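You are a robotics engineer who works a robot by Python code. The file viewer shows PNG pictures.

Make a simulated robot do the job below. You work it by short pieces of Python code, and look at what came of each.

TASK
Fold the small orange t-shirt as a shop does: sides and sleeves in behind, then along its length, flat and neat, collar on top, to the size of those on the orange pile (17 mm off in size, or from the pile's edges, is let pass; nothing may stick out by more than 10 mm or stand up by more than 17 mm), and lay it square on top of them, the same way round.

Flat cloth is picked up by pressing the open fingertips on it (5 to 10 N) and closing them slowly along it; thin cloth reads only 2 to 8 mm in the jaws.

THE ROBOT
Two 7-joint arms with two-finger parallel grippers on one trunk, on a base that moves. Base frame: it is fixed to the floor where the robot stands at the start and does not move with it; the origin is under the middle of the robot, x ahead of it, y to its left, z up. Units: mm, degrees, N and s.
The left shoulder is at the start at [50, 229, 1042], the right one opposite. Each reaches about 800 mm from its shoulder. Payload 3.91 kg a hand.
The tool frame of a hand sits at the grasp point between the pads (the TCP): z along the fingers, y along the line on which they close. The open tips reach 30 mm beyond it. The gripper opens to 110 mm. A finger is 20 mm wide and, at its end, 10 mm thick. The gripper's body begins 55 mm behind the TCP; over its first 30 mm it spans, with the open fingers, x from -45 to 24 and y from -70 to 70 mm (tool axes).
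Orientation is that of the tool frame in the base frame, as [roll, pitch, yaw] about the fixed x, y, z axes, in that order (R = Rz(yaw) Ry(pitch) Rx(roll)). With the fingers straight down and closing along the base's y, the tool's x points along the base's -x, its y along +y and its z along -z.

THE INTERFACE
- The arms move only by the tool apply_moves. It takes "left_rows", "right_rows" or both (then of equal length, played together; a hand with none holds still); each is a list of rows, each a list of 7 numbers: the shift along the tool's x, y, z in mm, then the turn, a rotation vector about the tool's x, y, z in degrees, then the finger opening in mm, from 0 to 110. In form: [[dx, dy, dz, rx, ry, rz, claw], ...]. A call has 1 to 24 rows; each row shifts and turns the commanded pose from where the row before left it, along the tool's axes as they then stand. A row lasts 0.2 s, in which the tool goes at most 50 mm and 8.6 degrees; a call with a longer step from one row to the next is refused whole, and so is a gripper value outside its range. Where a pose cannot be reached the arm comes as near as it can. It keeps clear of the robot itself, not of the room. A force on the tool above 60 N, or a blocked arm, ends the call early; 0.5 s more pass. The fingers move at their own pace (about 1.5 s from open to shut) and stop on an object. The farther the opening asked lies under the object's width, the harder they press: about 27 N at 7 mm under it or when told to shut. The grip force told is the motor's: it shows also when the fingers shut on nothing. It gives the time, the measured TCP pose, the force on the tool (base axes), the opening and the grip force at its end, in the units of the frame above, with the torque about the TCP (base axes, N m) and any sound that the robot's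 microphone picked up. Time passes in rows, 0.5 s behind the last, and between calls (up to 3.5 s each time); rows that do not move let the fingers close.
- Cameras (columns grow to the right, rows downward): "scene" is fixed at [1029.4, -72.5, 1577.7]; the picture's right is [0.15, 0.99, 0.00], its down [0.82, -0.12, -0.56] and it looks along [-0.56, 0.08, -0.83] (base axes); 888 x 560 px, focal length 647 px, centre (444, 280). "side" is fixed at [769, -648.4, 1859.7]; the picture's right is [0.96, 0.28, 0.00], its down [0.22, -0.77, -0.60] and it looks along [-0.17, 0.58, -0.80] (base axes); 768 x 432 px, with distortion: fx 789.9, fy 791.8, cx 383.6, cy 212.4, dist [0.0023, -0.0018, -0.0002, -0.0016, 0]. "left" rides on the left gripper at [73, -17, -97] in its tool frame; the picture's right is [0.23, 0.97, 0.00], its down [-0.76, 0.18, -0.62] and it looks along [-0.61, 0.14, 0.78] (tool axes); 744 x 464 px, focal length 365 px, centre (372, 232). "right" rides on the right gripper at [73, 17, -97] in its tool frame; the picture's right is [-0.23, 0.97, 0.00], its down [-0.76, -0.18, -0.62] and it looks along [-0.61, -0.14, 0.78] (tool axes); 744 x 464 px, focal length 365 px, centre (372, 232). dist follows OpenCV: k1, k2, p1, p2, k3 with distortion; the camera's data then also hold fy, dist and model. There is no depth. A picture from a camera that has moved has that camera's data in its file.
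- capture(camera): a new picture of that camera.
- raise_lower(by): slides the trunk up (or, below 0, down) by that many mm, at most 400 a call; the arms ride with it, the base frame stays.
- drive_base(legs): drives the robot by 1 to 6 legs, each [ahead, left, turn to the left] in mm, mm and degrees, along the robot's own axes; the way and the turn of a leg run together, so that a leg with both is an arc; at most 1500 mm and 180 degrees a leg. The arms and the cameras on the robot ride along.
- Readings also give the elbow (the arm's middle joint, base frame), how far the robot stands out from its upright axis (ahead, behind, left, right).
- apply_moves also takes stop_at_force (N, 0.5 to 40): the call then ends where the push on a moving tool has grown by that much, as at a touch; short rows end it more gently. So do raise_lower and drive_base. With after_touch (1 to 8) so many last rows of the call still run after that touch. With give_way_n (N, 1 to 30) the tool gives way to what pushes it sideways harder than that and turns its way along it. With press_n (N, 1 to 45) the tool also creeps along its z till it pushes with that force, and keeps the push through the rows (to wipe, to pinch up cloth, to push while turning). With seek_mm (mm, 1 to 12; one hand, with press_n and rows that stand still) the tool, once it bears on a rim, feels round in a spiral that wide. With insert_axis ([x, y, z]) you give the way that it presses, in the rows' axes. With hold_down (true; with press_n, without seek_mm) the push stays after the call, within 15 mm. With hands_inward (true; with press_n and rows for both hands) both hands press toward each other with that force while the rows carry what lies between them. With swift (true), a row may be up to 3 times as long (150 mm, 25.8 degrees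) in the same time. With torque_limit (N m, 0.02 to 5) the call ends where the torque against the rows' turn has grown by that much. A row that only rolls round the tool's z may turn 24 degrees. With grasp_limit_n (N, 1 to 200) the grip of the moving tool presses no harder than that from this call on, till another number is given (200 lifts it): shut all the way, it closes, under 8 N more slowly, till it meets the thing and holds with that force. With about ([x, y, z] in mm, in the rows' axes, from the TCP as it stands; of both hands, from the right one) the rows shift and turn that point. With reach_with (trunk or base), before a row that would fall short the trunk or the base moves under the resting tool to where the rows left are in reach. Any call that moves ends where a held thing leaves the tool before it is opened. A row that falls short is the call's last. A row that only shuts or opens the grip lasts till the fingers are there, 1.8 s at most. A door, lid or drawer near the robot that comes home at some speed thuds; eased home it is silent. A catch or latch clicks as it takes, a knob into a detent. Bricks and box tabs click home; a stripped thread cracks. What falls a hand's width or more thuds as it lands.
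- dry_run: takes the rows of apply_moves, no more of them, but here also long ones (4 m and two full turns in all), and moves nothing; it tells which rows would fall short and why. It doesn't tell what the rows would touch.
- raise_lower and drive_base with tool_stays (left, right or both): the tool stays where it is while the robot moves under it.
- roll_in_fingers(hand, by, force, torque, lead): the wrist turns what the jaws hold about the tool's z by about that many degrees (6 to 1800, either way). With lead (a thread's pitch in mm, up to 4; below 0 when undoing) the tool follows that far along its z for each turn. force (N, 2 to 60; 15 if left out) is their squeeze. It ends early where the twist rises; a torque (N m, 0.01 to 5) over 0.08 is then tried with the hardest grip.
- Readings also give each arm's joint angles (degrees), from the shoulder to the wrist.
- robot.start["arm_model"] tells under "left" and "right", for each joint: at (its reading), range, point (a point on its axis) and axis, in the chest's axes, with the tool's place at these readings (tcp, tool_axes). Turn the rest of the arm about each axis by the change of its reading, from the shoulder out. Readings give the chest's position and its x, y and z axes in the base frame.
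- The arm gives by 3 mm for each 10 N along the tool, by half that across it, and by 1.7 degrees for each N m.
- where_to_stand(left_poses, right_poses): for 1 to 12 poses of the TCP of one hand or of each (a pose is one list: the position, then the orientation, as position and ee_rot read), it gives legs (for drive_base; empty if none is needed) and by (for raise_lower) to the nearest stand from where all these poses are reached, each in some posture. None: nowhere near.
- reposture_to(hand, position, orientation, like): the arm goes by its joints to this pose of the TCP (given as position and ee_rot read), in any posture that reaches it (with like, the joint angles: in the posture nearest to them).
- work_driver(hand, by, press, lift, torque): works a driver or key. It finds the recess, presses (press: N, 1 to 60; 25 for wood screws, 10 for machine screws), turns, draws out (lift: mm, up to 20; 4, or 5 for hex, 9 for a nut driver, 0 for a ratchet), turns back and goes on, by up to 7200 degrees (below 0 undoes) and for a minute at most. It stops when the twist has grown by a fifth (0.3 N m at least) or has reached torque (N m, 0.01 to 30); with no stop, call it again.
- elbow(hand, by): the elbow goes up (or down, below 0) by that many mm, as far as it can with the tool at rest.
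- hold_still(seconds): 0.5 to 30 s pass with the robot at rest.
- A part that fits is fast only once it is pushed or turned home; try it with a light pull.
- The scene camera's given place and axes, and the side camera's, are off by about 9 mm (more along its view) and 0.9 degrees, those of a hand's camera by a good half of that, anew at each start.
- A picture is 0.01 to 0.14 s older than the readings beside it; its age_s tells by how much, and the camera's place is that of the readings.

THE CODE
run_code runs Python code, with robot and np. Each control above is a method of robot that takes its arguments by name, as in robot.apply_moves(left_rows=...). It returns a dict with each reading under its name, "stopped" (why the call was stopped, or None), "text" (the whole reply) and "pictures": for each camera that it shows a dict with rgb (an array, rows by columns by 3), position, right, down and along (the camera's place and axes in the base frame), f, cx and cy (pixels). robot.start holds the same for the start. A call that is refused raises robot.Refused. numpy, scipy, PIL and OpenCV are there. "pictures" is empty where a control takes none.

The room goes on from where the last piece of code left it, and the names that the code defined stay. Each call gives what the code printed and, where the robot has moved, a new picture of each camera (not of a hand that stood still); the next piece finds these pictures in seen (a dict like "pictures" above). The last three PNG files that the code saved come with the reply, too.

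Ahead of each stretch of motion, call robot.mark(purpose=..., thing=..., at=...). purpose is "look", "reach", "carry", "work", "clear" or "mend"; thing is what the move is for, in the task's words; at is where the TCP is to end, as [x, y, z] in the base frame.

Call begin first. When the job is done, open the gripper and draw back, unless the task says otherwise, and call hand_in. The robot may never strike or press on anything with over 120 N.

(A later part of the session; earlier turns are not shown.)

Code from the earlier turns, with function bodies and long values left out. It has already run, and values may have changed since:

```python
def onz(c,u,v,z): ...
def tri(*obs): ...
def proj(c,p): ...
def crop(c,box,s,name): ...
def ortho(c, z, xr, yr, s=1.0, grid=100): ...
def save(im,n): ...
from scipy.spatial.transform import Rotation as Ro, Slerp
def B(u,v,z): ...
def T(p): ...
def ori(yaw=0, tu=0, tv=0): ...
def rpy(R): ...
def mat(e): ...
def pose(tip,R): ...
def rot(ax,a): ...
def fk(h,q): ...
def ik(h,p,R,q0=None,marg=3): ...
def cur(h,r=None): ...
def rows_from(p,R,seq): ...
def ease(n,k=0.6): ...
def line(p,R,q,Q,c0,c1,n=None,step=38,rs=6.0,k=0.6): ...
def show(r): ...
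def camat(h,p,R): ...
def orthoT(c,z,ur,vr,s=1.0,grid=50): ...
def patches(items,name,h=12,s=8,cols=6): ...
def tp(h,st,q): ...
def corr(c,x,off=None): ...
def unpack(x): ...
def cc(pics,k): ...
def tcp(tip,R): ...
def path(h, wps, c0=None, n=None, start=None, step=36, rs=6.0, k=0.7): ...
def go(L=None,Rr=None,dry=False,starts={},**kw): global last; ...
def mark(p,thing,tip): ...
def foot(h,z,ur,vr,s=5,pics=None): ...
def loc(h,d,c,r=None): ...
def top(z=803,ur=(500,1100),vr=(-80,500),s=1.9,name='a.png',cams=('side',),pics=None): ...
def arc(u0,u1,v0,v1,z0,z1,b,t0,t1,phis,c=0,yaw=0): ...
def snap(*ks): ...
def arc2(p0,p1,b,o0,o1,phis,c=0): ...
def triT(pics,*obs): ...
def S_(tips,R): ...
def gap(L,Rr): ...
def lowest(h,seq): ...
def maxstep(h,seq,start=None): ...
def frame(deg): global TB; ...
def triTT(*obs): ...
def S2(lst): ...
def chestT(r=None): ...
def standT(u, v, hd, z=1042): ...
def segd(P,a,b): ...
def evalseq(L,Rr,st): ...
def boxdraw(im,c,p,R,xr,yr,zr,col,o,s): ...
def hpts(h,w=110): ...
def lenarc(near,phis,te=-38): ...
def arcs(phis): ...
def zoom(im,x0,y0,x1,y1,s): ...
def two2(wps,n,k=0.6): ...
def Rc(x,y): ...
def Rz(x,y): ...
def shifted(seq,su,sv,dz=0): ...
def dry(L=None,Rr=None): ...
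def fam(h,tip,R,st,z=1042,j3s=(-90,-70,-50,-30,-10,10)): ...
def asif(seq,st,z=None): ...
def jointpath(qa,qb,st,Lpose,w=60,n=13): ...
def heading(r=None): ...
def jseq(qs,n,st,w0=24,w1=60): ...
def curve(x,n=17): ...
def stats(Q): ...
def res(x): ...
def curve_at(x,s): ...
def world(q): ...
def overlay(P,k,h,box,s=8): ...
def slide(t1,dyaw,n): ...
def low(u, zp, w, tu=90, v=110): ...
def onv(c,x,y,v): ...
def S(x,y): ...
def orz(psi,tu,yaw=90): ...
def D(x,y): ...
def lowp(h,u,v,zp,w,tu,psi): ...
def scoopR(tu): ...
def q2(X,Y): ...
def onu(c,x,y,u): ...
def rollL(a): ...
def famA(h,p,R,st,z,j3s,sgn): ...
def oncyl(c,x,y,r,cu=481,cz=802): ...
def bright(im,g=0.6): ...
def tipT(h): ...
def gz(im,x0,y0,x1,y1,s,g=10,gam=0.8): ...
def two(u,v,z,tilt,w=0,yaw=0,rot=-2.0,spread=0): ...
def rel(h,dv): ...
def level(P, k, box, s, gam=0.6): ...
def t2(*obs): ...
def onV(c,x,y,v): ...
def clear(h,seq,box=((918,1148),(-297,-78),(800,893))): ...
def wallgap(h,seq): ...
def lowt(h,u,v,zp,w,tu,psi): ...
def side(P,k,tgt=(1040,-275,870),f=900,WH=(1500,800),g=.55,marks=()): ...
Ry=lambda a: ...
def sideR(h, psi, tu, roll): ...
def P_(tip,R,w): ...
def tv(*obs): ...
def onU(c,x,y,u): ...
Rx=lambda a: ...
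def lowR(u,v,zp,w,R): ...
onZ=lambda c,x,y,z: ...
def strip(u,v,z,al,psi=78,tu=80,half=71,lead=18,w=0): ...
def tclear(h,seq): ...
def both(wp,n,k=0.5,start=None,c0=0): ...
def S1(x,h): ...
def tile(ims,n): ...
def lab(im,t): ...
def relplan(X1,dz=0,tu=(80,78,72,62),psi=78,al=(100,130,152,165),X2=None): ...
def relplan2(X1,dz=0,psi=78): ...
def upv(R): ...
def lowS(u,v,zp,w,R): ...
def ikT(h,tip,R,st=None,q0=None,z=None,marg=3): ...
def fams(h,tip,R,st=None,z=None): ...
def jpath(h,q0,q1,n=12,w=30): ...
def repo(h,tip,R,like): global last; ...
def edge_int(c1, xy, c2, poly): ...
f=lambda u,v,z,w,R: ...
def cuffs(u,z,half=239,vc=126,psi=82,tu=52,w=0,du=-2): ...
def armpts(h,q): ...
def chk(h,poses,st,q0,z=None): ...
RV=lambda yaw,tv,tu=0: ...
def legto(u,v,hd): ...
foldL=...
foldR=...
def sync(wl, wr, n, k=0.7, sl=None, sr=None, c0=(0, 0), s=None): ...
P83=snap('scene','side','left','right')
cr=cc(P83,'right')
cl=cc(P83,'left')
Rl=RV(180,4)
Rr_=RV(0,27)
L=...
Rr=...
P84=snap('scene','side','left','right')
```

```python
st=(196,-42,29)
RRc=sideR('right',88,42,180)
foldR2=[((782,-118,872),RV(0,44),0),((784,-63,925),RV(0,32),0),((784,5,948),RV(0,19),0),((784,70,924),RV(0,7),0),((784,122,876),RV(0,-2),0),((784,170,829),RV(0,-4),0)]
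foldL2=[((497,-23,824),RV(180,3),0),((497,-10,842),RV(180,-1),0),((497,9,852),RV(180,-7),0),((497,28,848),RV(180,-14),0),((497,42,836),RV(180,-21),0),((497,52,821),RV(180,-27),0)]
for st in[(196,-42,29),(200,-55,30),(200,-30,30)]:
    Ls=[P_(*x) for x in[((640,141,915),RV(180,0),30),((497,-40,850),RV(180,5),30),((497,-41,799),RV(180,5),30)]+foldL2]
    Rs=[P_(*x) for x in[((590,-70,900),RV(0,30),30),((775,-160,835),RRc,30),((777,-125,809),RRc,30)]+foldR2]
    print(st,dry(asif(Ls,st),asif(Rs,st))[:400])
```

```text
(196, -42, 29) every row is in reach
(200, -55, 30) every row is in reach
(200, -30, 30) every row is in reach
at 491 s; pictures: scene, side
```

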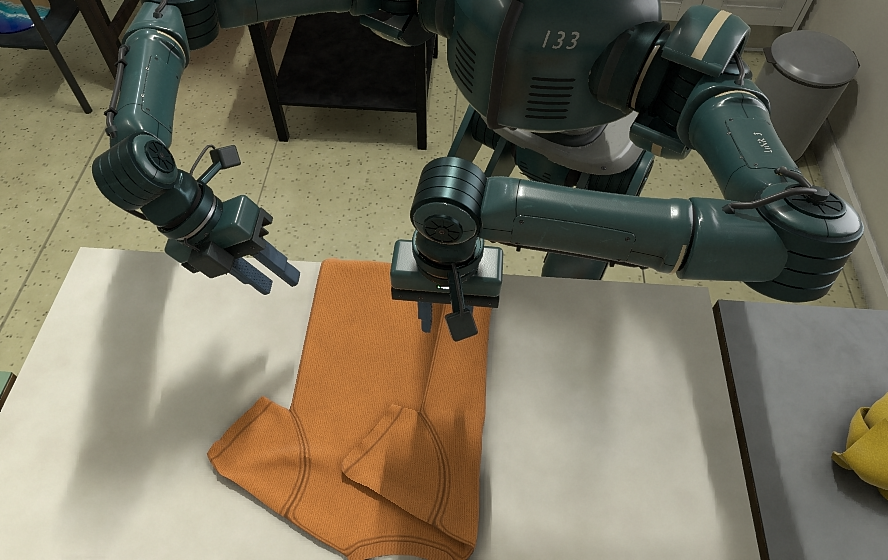

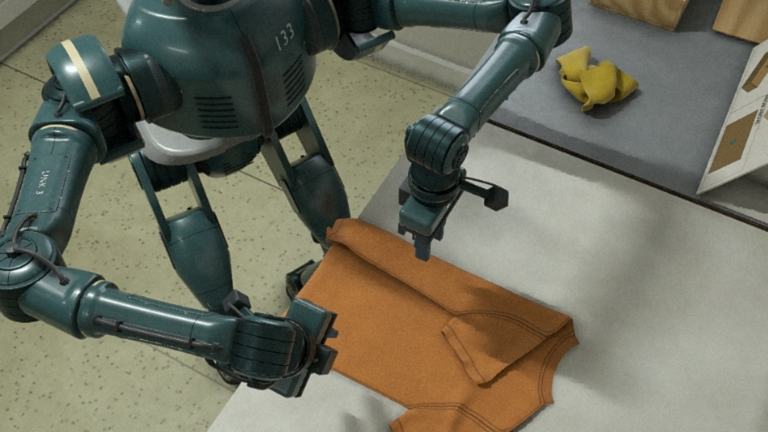

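```python
mark('reach','right side and sleeve of the small orange t-shirt',(775,-150,815))
last=robot.drive_base(legs=[legto(200,-36,30)],tool_stays='both');show(last);print(heading())
L=path('left',[(np.array([540,40,895]),RV(180,2),30),(np.array([496,-40,845]),RV(180,5),30)],n=11,k=.8)
Rr=path('right',[(np.array([715,-150,872]),sideR('right',89,37,180),34),lowS(776,-166,820,34,RRc)],n=11,k=.8)
print(gap(L,Rr),tclear('right',Rr).min())
go(L,Rr)
P85=snap('scene','side','left','right')
save(np.hstack([gz(P85['right']['rgb'],240,40,480,300,4,gam=.7),gz(P85['left']['rgb'],260,60,500,320,4,gam=.7)]),'a.png')
```

```text
t 499.9 stopped None
left tip [640.5 125.8 915.1] z [-0.  0. -1.] y [-0.03 -1.   -0.  ] F [ 0.3 -0.   0.2] w 31.3 g 0.0 q [103.3, -0.3, -91.4, 70.1, -77.0, 93.4, 40.3]
right tip [585.8 -83.2 901. ] z [ 0.01  0.5  -0.87] y [0.01 0.87 0.5 ] F [0.1 0.1 0.1] w 34.5 g 0.0 q [105.8, 90.5, -93.2, 141.2, 104.6, -68.6, 80.3]
chest [ 196.4  -40.3 1043.4]
28.679283599168613
[126. 127. 127. 127. 136. 154. 154. 158. 166. 173. 171.] 13.0
t 502.5 stopped None
left tip [496.3 -39.7 845. ] z [-0.    0.09 -1.  ] y [ 0.   -1.   -0.09] F [0.5 0.1 0. ] w 31.3 g 0.0 q [103.1, -15.7, -94.7, 95.4, -78.8, 85.7, 81.1]
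right tip [ 776.1 -153.8  831.3] z [ 0.02  0.67 -0.74] y [0.02 0.74 0.67] F [-0.8 -0.1  0.2] w 34.5 g 0.0 q [92.6, 87.1, -101.5, 97.3, 126.2, -57.2, 26.8]
chest [ 196.5  -40.5 1043.4]
  > left joints allow a turn about the tool's z of: [250.0, -90.0]
  > right joints allow a turn about the tool's z of: [140.0, -200.0]
at 502 s; pictures: scene, right, left, side, a.png
```

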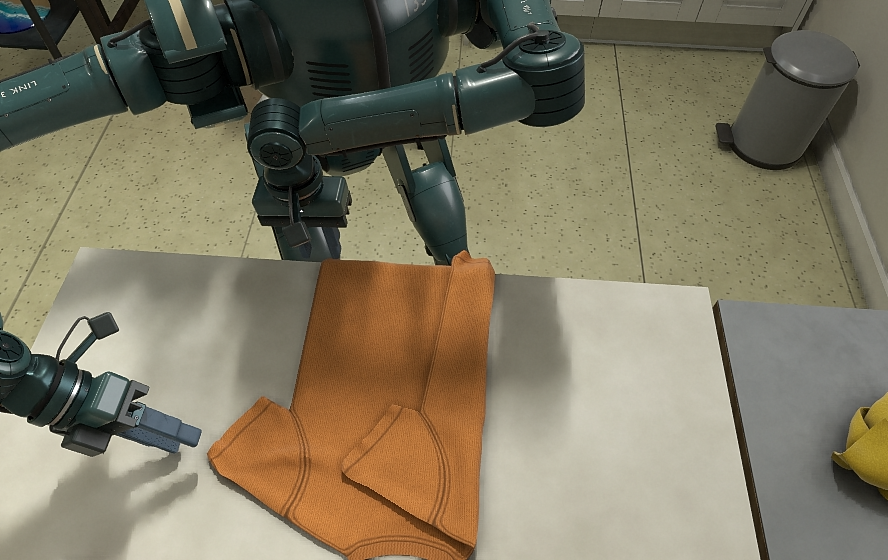

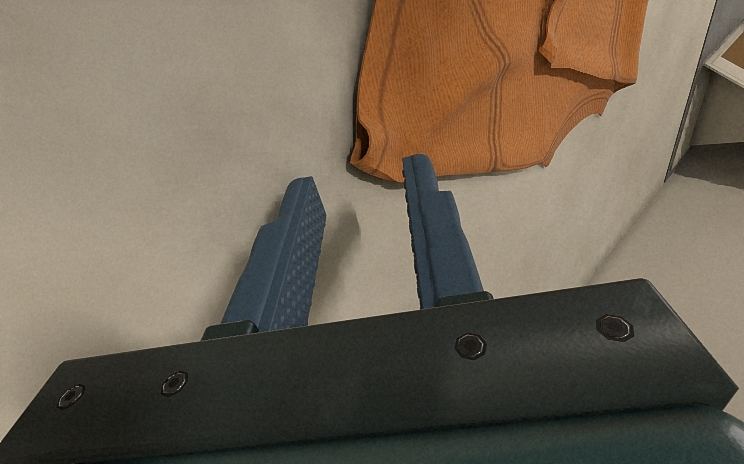

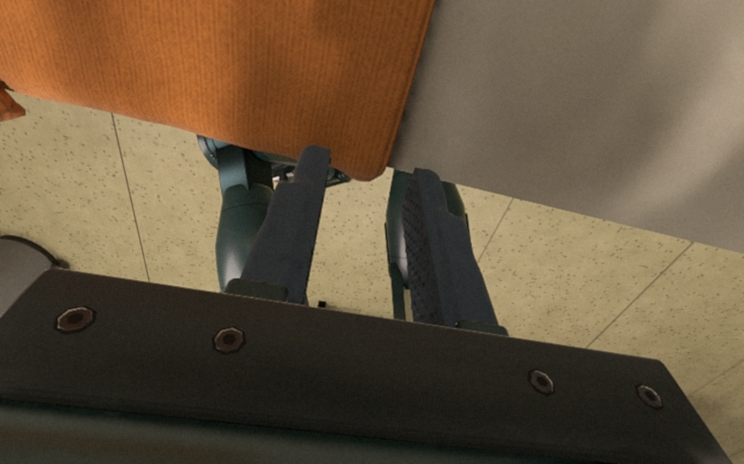

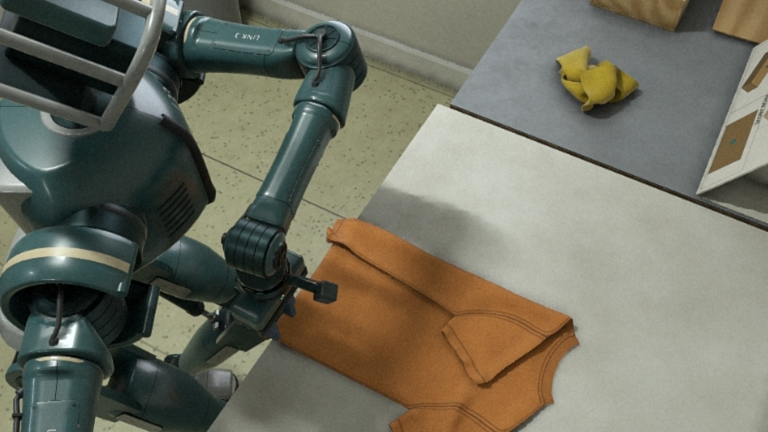

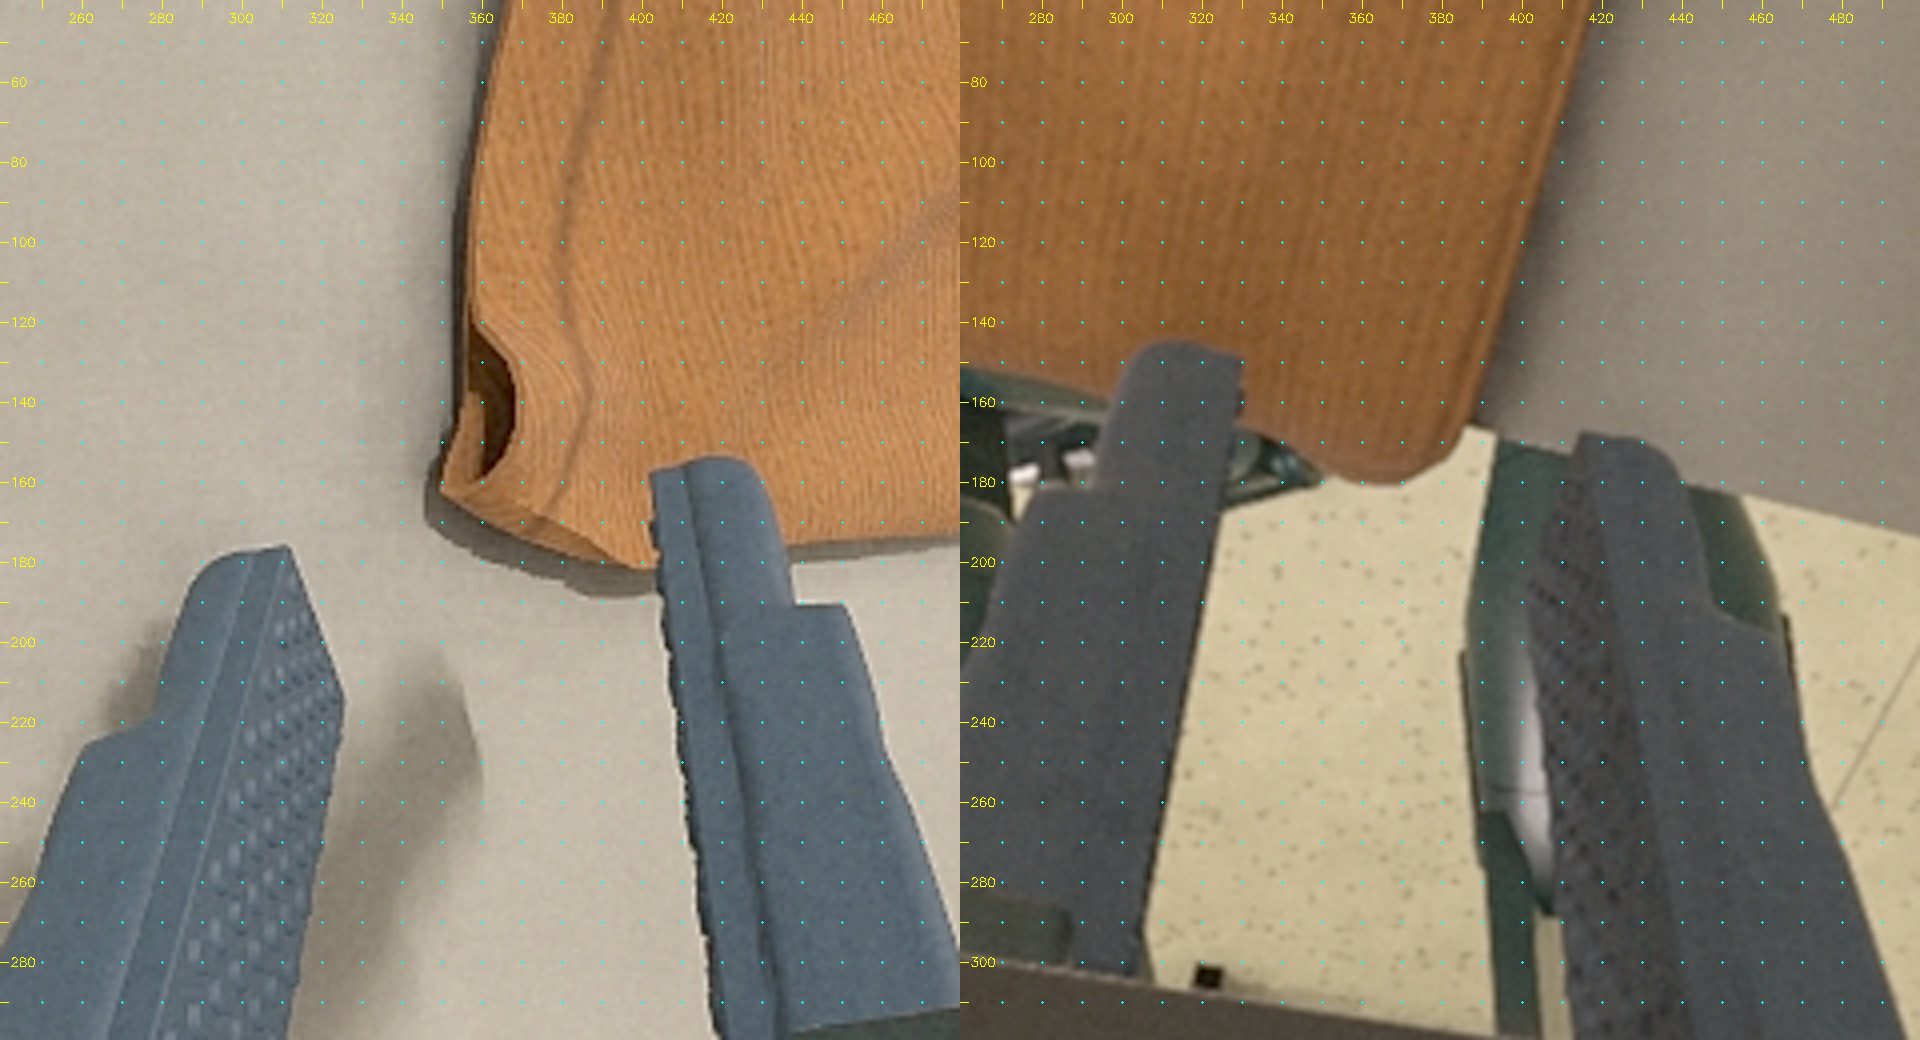

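```python
cr=cc(P85,'right');cl=cc(P85,'left')
print(triT(P85,('scene',207.3,456),('right',350,161)),onZ(cr,350,161,804),onZ(cr,400,182,805))
print([onZ(cl,x,y,803) for x,y in[(386,163),(400,110),(417,45)]],onZ(cl,420,172,800),onZ(cl,600,215,800))
save(np.hstack([gz(P85['scene']['rgb'],430,235,520,325,8),gz(P85['side']['rgb'],305,195,395,285,8)]),'a.png')
```

```text
(array([ 779.7, -137.1,  801. ]), [0.8, 0.8]) [ 778.7 -139.4  804. ] [ 805.4 -113.6  805. ]
[array([484.1, -49.4, 803. ]), array([511.8, -48.8, 803. ]), array([539.4, -48.2, 803. ])] [482.4 -67.9 800. ] [ 484.1 -167.5  800. ]
at 502 s; pictures: a.png
```

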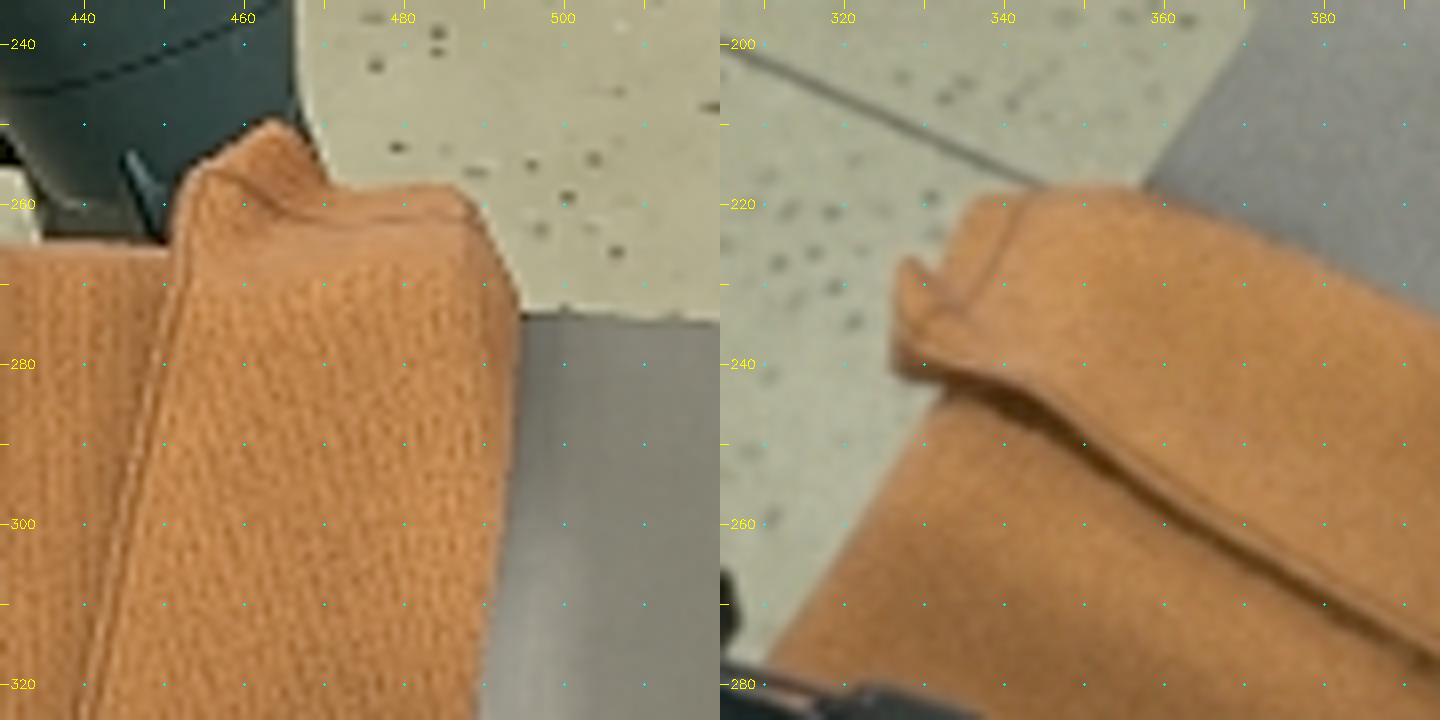

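```python
Rq=RV(180,5)
Rr=path('right',[lowS(776,-150,807.3,34,RRc),lowS(777,-128,807.3,34,RRc)],n=6,k=.6)
Rr+=[f(777,-128,807.3,w,RRc) for w in(26,18,10,2)]+[f(777,-128,808,0,RRc)]*3+[f(778,-131,813,0,RRc),f(780,-135,819,0,RRc)]
L=path('left',[(np.array([498,-39.5,828]),Rq,29),(np.array([499,-39.5,807.5]),Rq,28)],n=8,k=.9);L=[(*cur('left'),30)]*(len(Rr)-8)+L
ok=go(L,Rr)
if ok:
    rows=[[0,0,0,0,0,0,28]]*4+[[0,-2.0,0,0,0,0,w] for w in(24,20,16,12,8,4,0)]+[[0,0,0,0,0,0,0]]*3
    last=robot.apply_moves(left_rows=rows,press_n=5);show(last)
P86=snap('scene','side','left','right')
save(np.hstack([gz(P86['right']['rgb'],240,40,480,300,4,gam=.7),gz(P86['left']['rgb'],260,60,500,320,4,gam=.7)]),'a.png')
```

```text
t 505.8 stopped None
left tip [498.7 -40.5 808.2] z [-0.    0.09 -1.  ] y [ 0.   -1.   -0.09] F [ 0.5 -0.2  0.3] w 28.3 g 0.0 q [99.8, -16.7, -99.2, 94.8, -82.1, 82.2, 81.4]
right tip [ 780.5 -134.9  819. ] z [ 0.03  0.67 -0.74] y [0.03 0.74 0.67] F [-0.3  0.1  0. ] w 2.1 g 17.0 q [89.9, 84.5, -101.0, 97.2, 125.8, -53.2, 27.7]
chest [ 196.5  -40.5 1043.4]
  > left joints allow a turn about the tool's z of: [250.0, -90.0]
  > right joints allow a turn about the tool's z of: [140.0, -200.0]
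t 508.8 stopped None
left tip [498.5 -26.6 803. ] z [ 0.    0.09 -1.  ] y [-0.   -1.   -0.09] F [ 0.7 -1.2  5.1] w 3.5 g 16.8 q [99.7, -14.5, -100.2, 97.0, -82.9, 81.5, 81.0]
right tip [ 780.2 -134.9  819.1] z [ 0.03  0.67 -0.74] y [0.03 0.74 0.67] F [-0.5  0.1  0.1] w 2.1 g 16.7 q [89.9, 84.5, -101.0, 97.2, 125.8, -53.2, 27.6]
chest [ 196.4  -40.5 1043.4]
  > left joints allow a turn about the tool's z of: [250.0, -90.0]
at 509 s; pictures: scene, right, left, side, a.png
```

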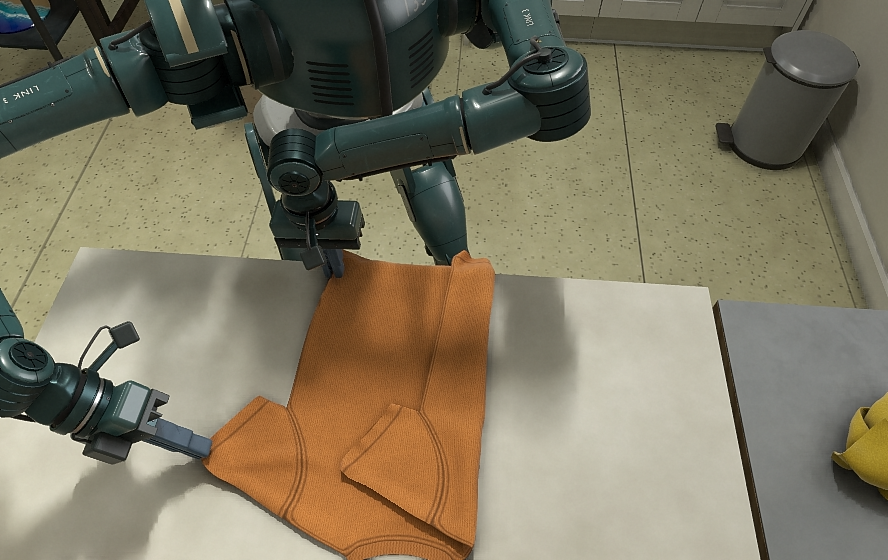

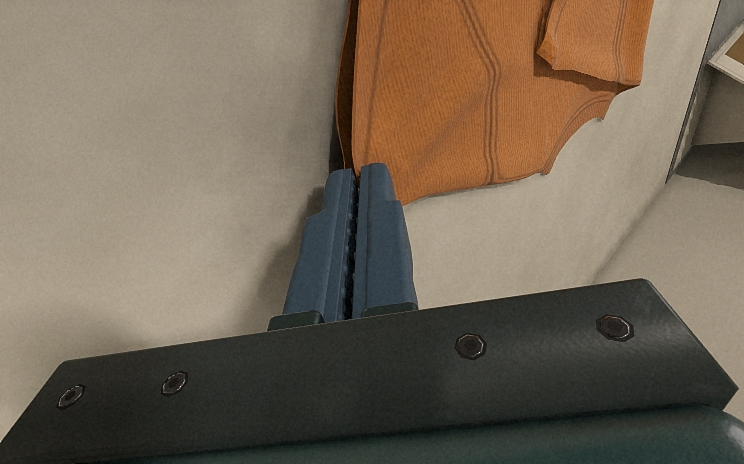

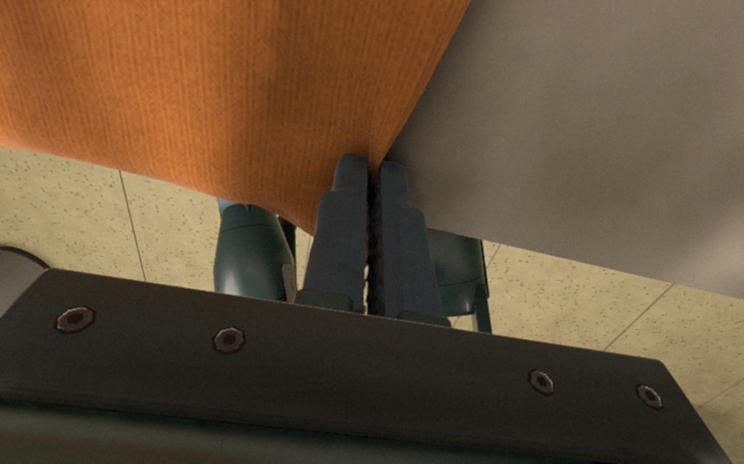

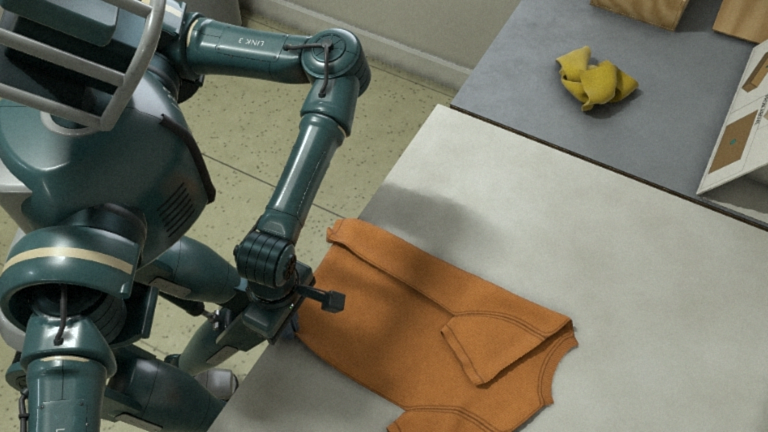

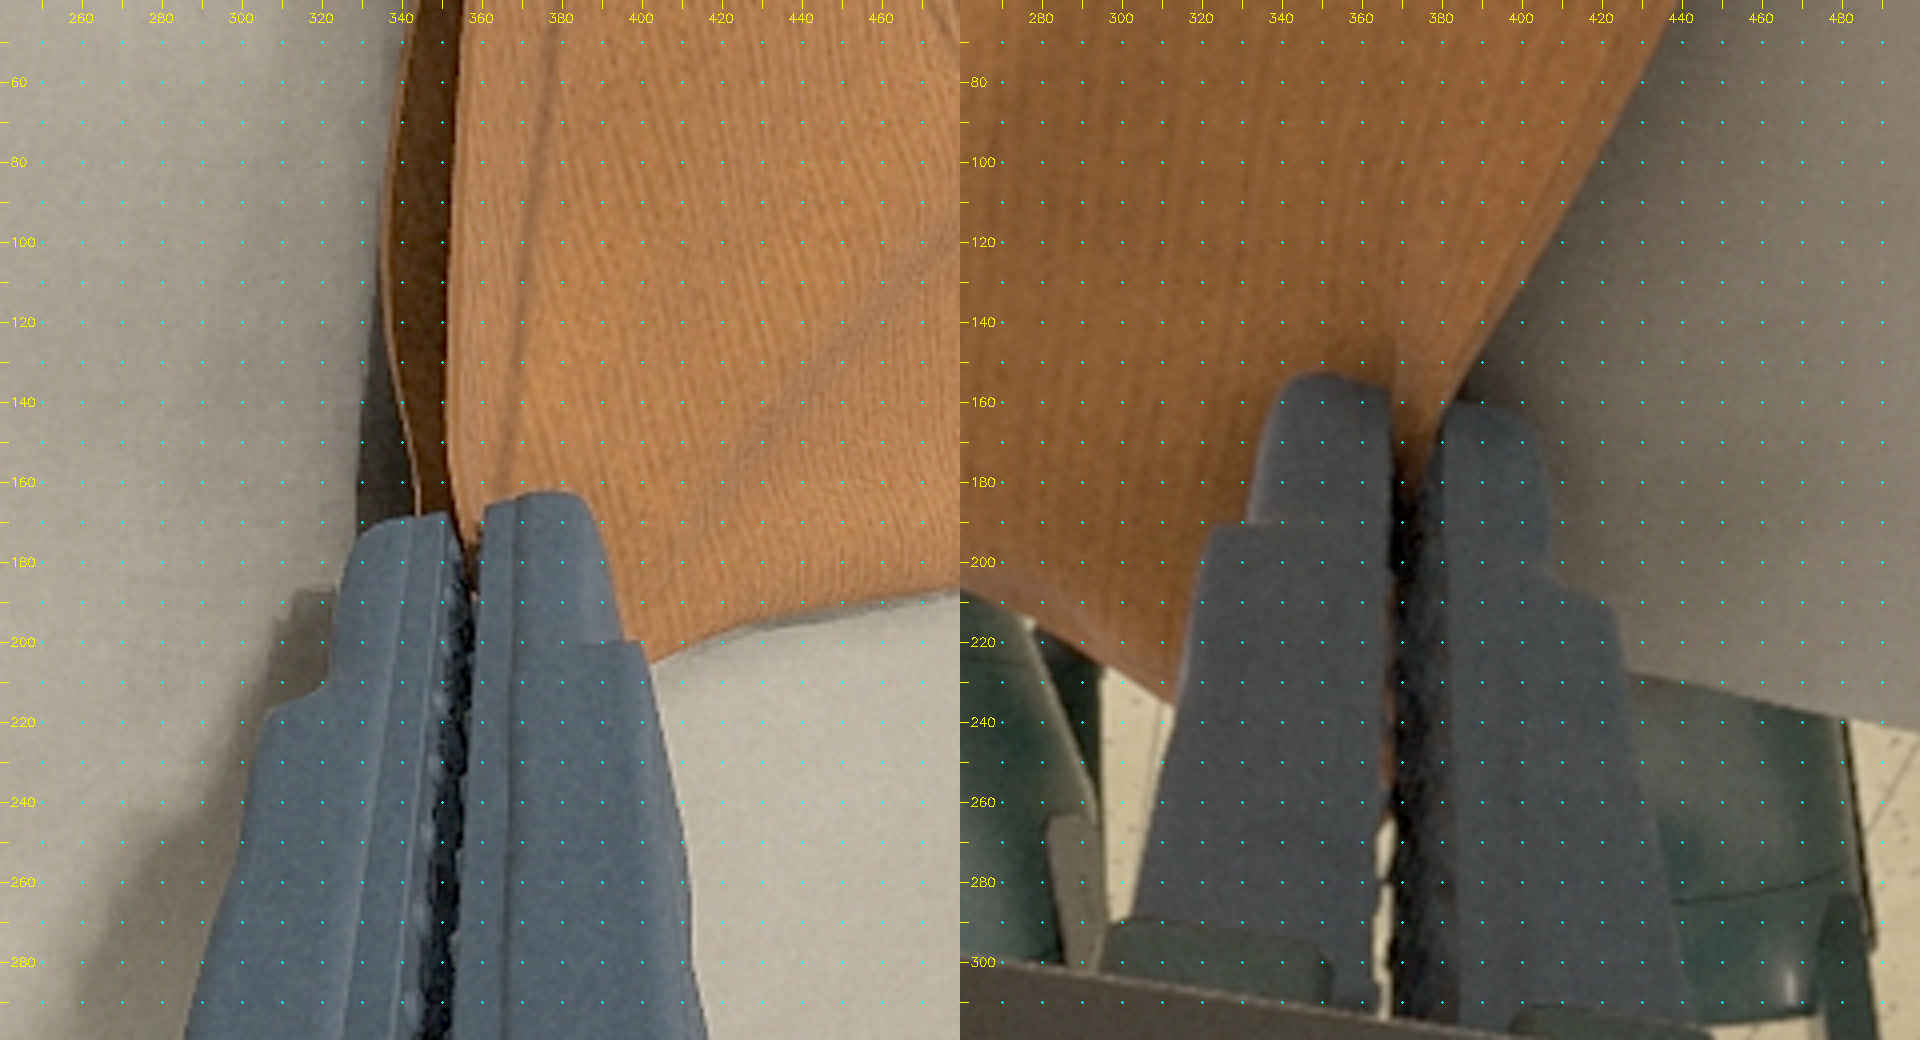

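```python
foldR2=[((781,-112,870),RV(0,38),0),((783,-62,916),RV(0,29),0),((784,-2,936),RV(0,17),0),((784,55,916),RV(0,6),0),((784,98,876),RV(0,-4),0),((784,130,836),RV(0,-10),0)]
foldL2=[((498,-24,825),RV(180,3),0),((498,-11,843),RV(180,-1),0),((498,8,853),RV(180,-7),0),((498,27,849),RV(180,-14),0),((498,41,837),RV(180,-21),0),((498,50,822),RV(180,-27),0)]
L,Rr=sync(foldL2,foldR2,19)
mark('work','right side and sleeve of the small orange t-shirt',(784,130,836))
go(L,Rr)
P87=snap('scene','side','left','right')
save(orthoT(cc(P87,'scene'),808,(420,890),(-60,280),2.4),'a.png')
```

```text
t 513.7 stopped None
left tip [498.1  51.1 820.5] z [-0.   -0.46 -0.89] y [ 0.   -0.89  0.46] F [ 0.  -0.9  0.2] w 3.2 g 16.2 q [86.1, 21.4, -91.4, 112.8, -81.0, 65.0, 59.7]
right tip [786.  130.5 836. ] z [-0.   -0.17 -0.98] y [ 0.    0.98 -0.17] F [-0.2  0.2  0.4] w 2.1 g 16.1 q [98.0, 7.1, -109.8, 43.1, 104.6, -92.2, 62.4]
chest [ 196.5  -40.3 1044.4]
  > left joints allow a turn about the tool's z of: [230.0, -190.0]
  > right joints allow a turn about the tool's z of: [110.0, -230.0]
at 514 s; pictures: scene, right, left, side, a.png
```

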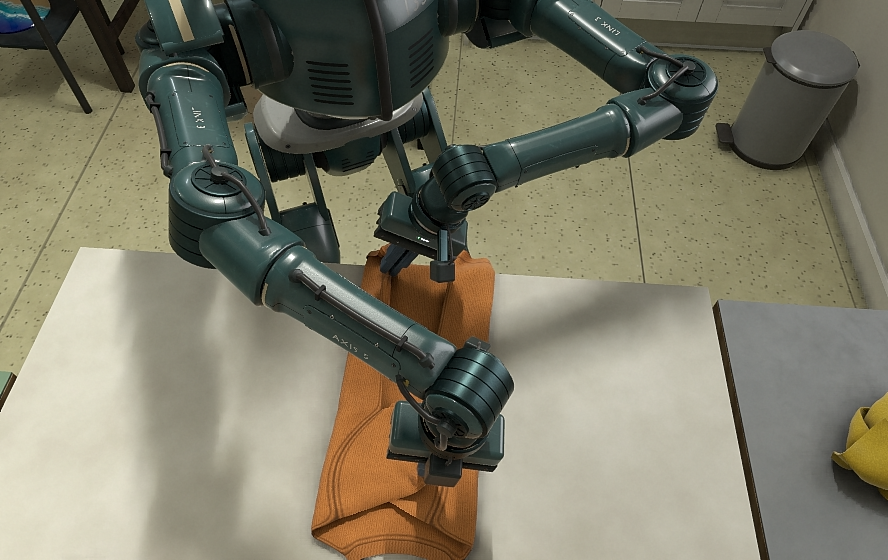

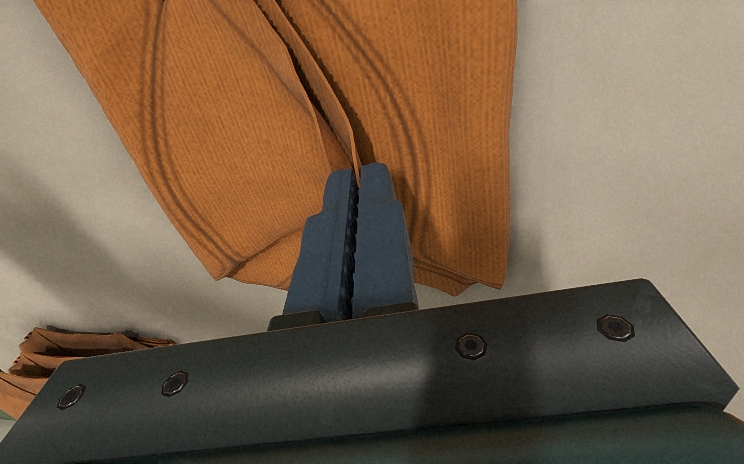

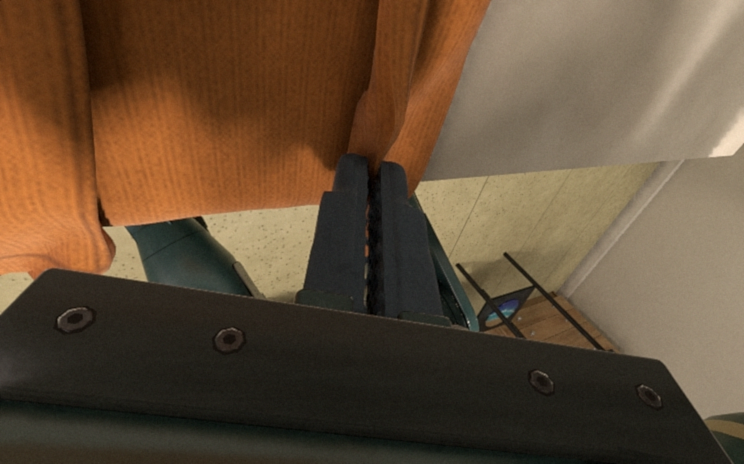

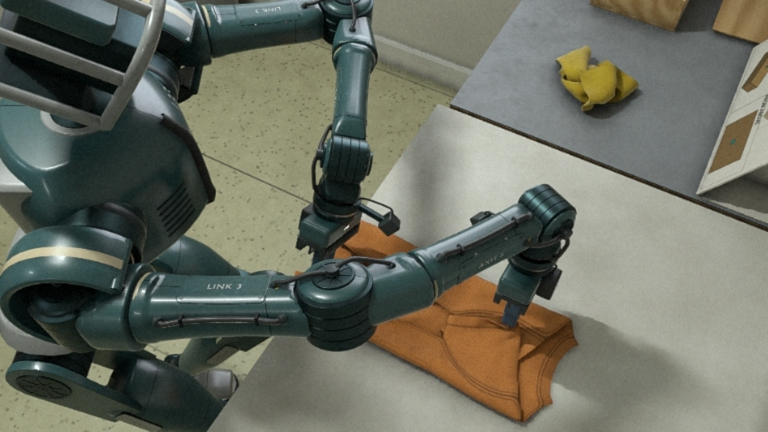

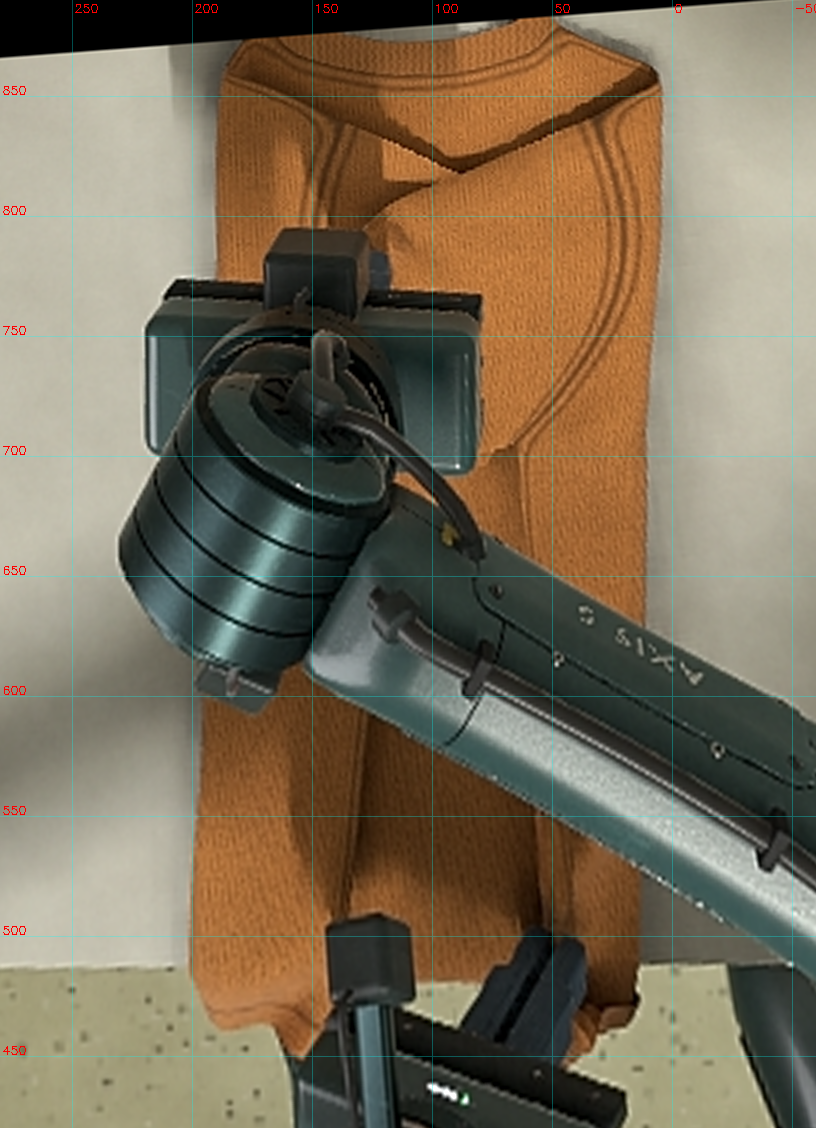

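```python
cr=cc(P87,'right');cl=cc(P87,'left');cs=cc(P87,'scene')
print('L cam right crease',[onZ(cl,x,y,808) for x,y in[(421,178),(450,105),(490,3)]],'seam of left flap',[onZ(cl,x,y,812) for x,y in[(80,5),(96,180)]])
print('R cam right crease',[onZ(cr,x,y,809) for x,y in[(36,3),(120,135),(216,277)]],'left crease',[onZ(cr,x,y,809) for x,y in[(517,3),(511,150),(506,280)]])
save(np.hstack([gz(P87['right']['rgb'],200,0,480,300,3,gam=.7),gz(P87['left']['rgb'],260,0,540,300,3,gam=.55)]),'a.png')
```

```text
L cam right crease [array([488.5,  11.6, 808. ]), array([524.7,  10.3, 808. ]), array([562.5,   9.2, 808. ])] seam of left flap [array([544.3, 130.5, 812. ]), array([498.5, 136.4, 812. ])]
R cam right crease [array([701. ,   6.9, 809. ]), array([758.3,   4.8, 809. ]), array([860.2,   5.5, 809. ])] left crease [array([737., 191., 809.]), array([790.4, 189.9, 809. ]), array([868.8, 188.5, 809. ])]
at 514 s; pictures: a.png
```

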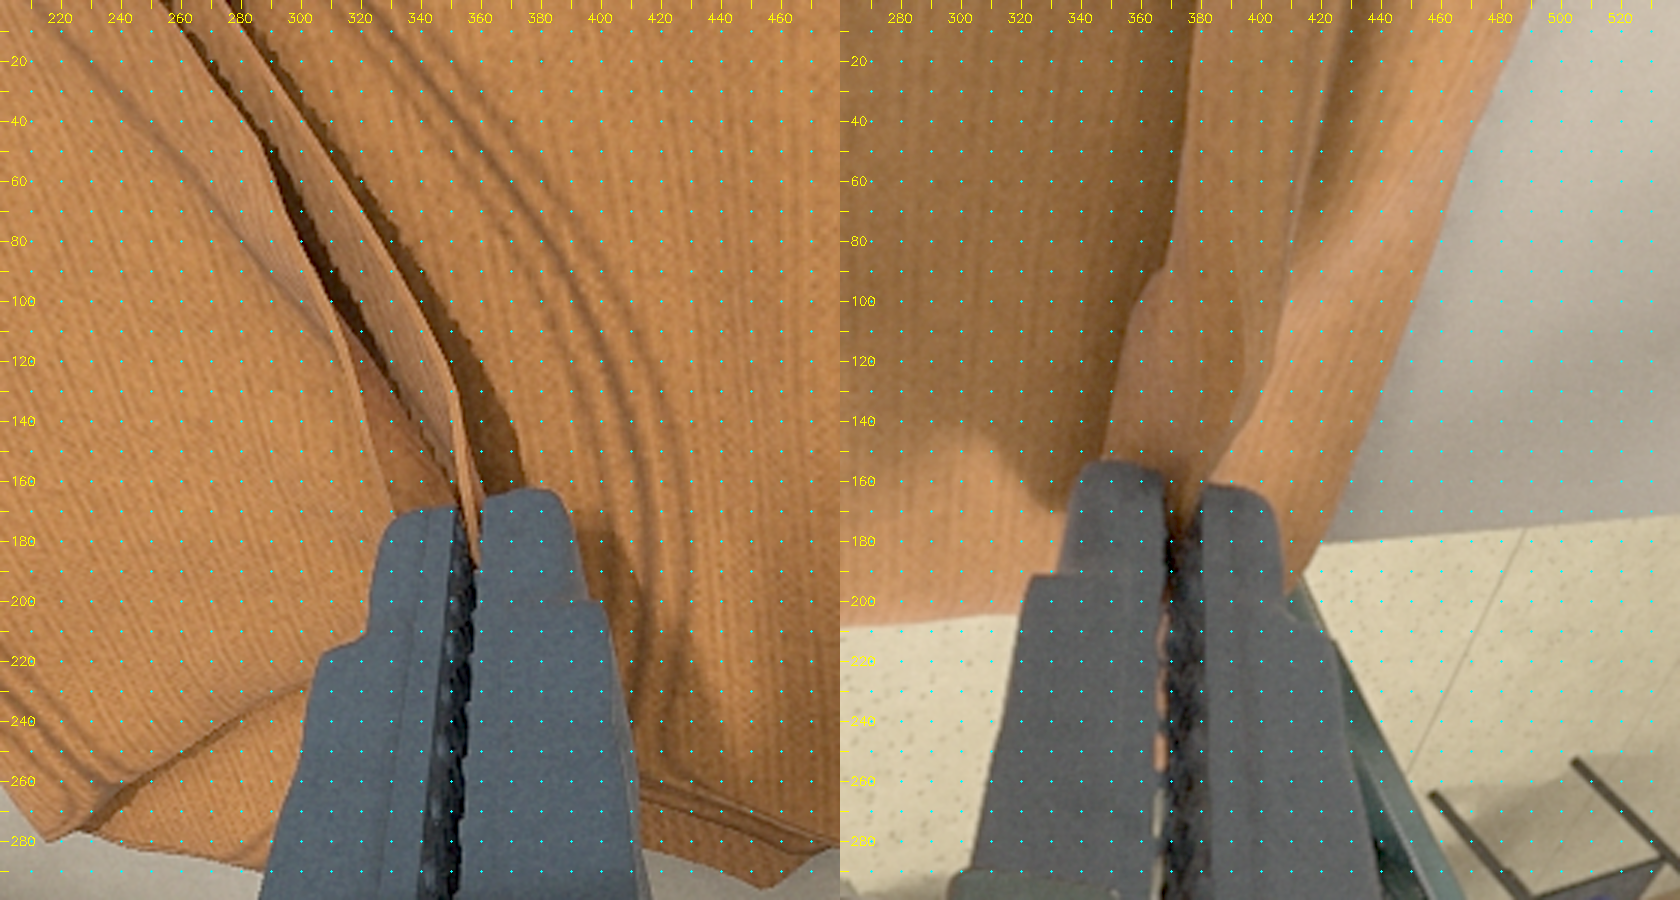

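```python
wr=[((785,124,872),RV(0,-8),0),((785,138,862),RV(0,-7),0),((785,153,833),RV(0,-6),0)]
wl=[((498,54,843),RV(180,-24),0),((498,69,838),RV(180,-27),0),((498,79,820),RV(180,-30),0)]
L,Rr=sync(wl,wr,9)
go(L,Rr)
P88=snap('scene','side','left','right')
save(orthoT(cc(P88,'scene'),808,(420,890),(-60,280),2.4),'a.png')
```

```text
t 516.1 stopped None
left tip [497.6  79.3 820.3] z [ 0.   -0.49 -0.87] y [-0.   -0.87  0.49] F [-0.2 -0.9  0.2] w 3.2 g 16.8 q [84.2, 27.5, -89.9, 113.5, -78.9, 64.9, 53.6]
right tip [784.6 153.3 833.2] z [ 0.   -0.11 -0.99] y [ 0.    0.99 -0.11] F [-0.7  0.1 -0.4] w 2.1 g 16.2 q [97.4, 5.2, -108.9, 40.5, 105.6, -89.3, 61.9]
chest [ 196.4  -40.4 1043.6]
  > left joints allow a turn about the tool's z of: [220.0, -190.0]
  > right joints allow a turn about the tool's z of: [110.0, -230.0]
at 516 s; pictures: scene, right, left, side, a.png
```

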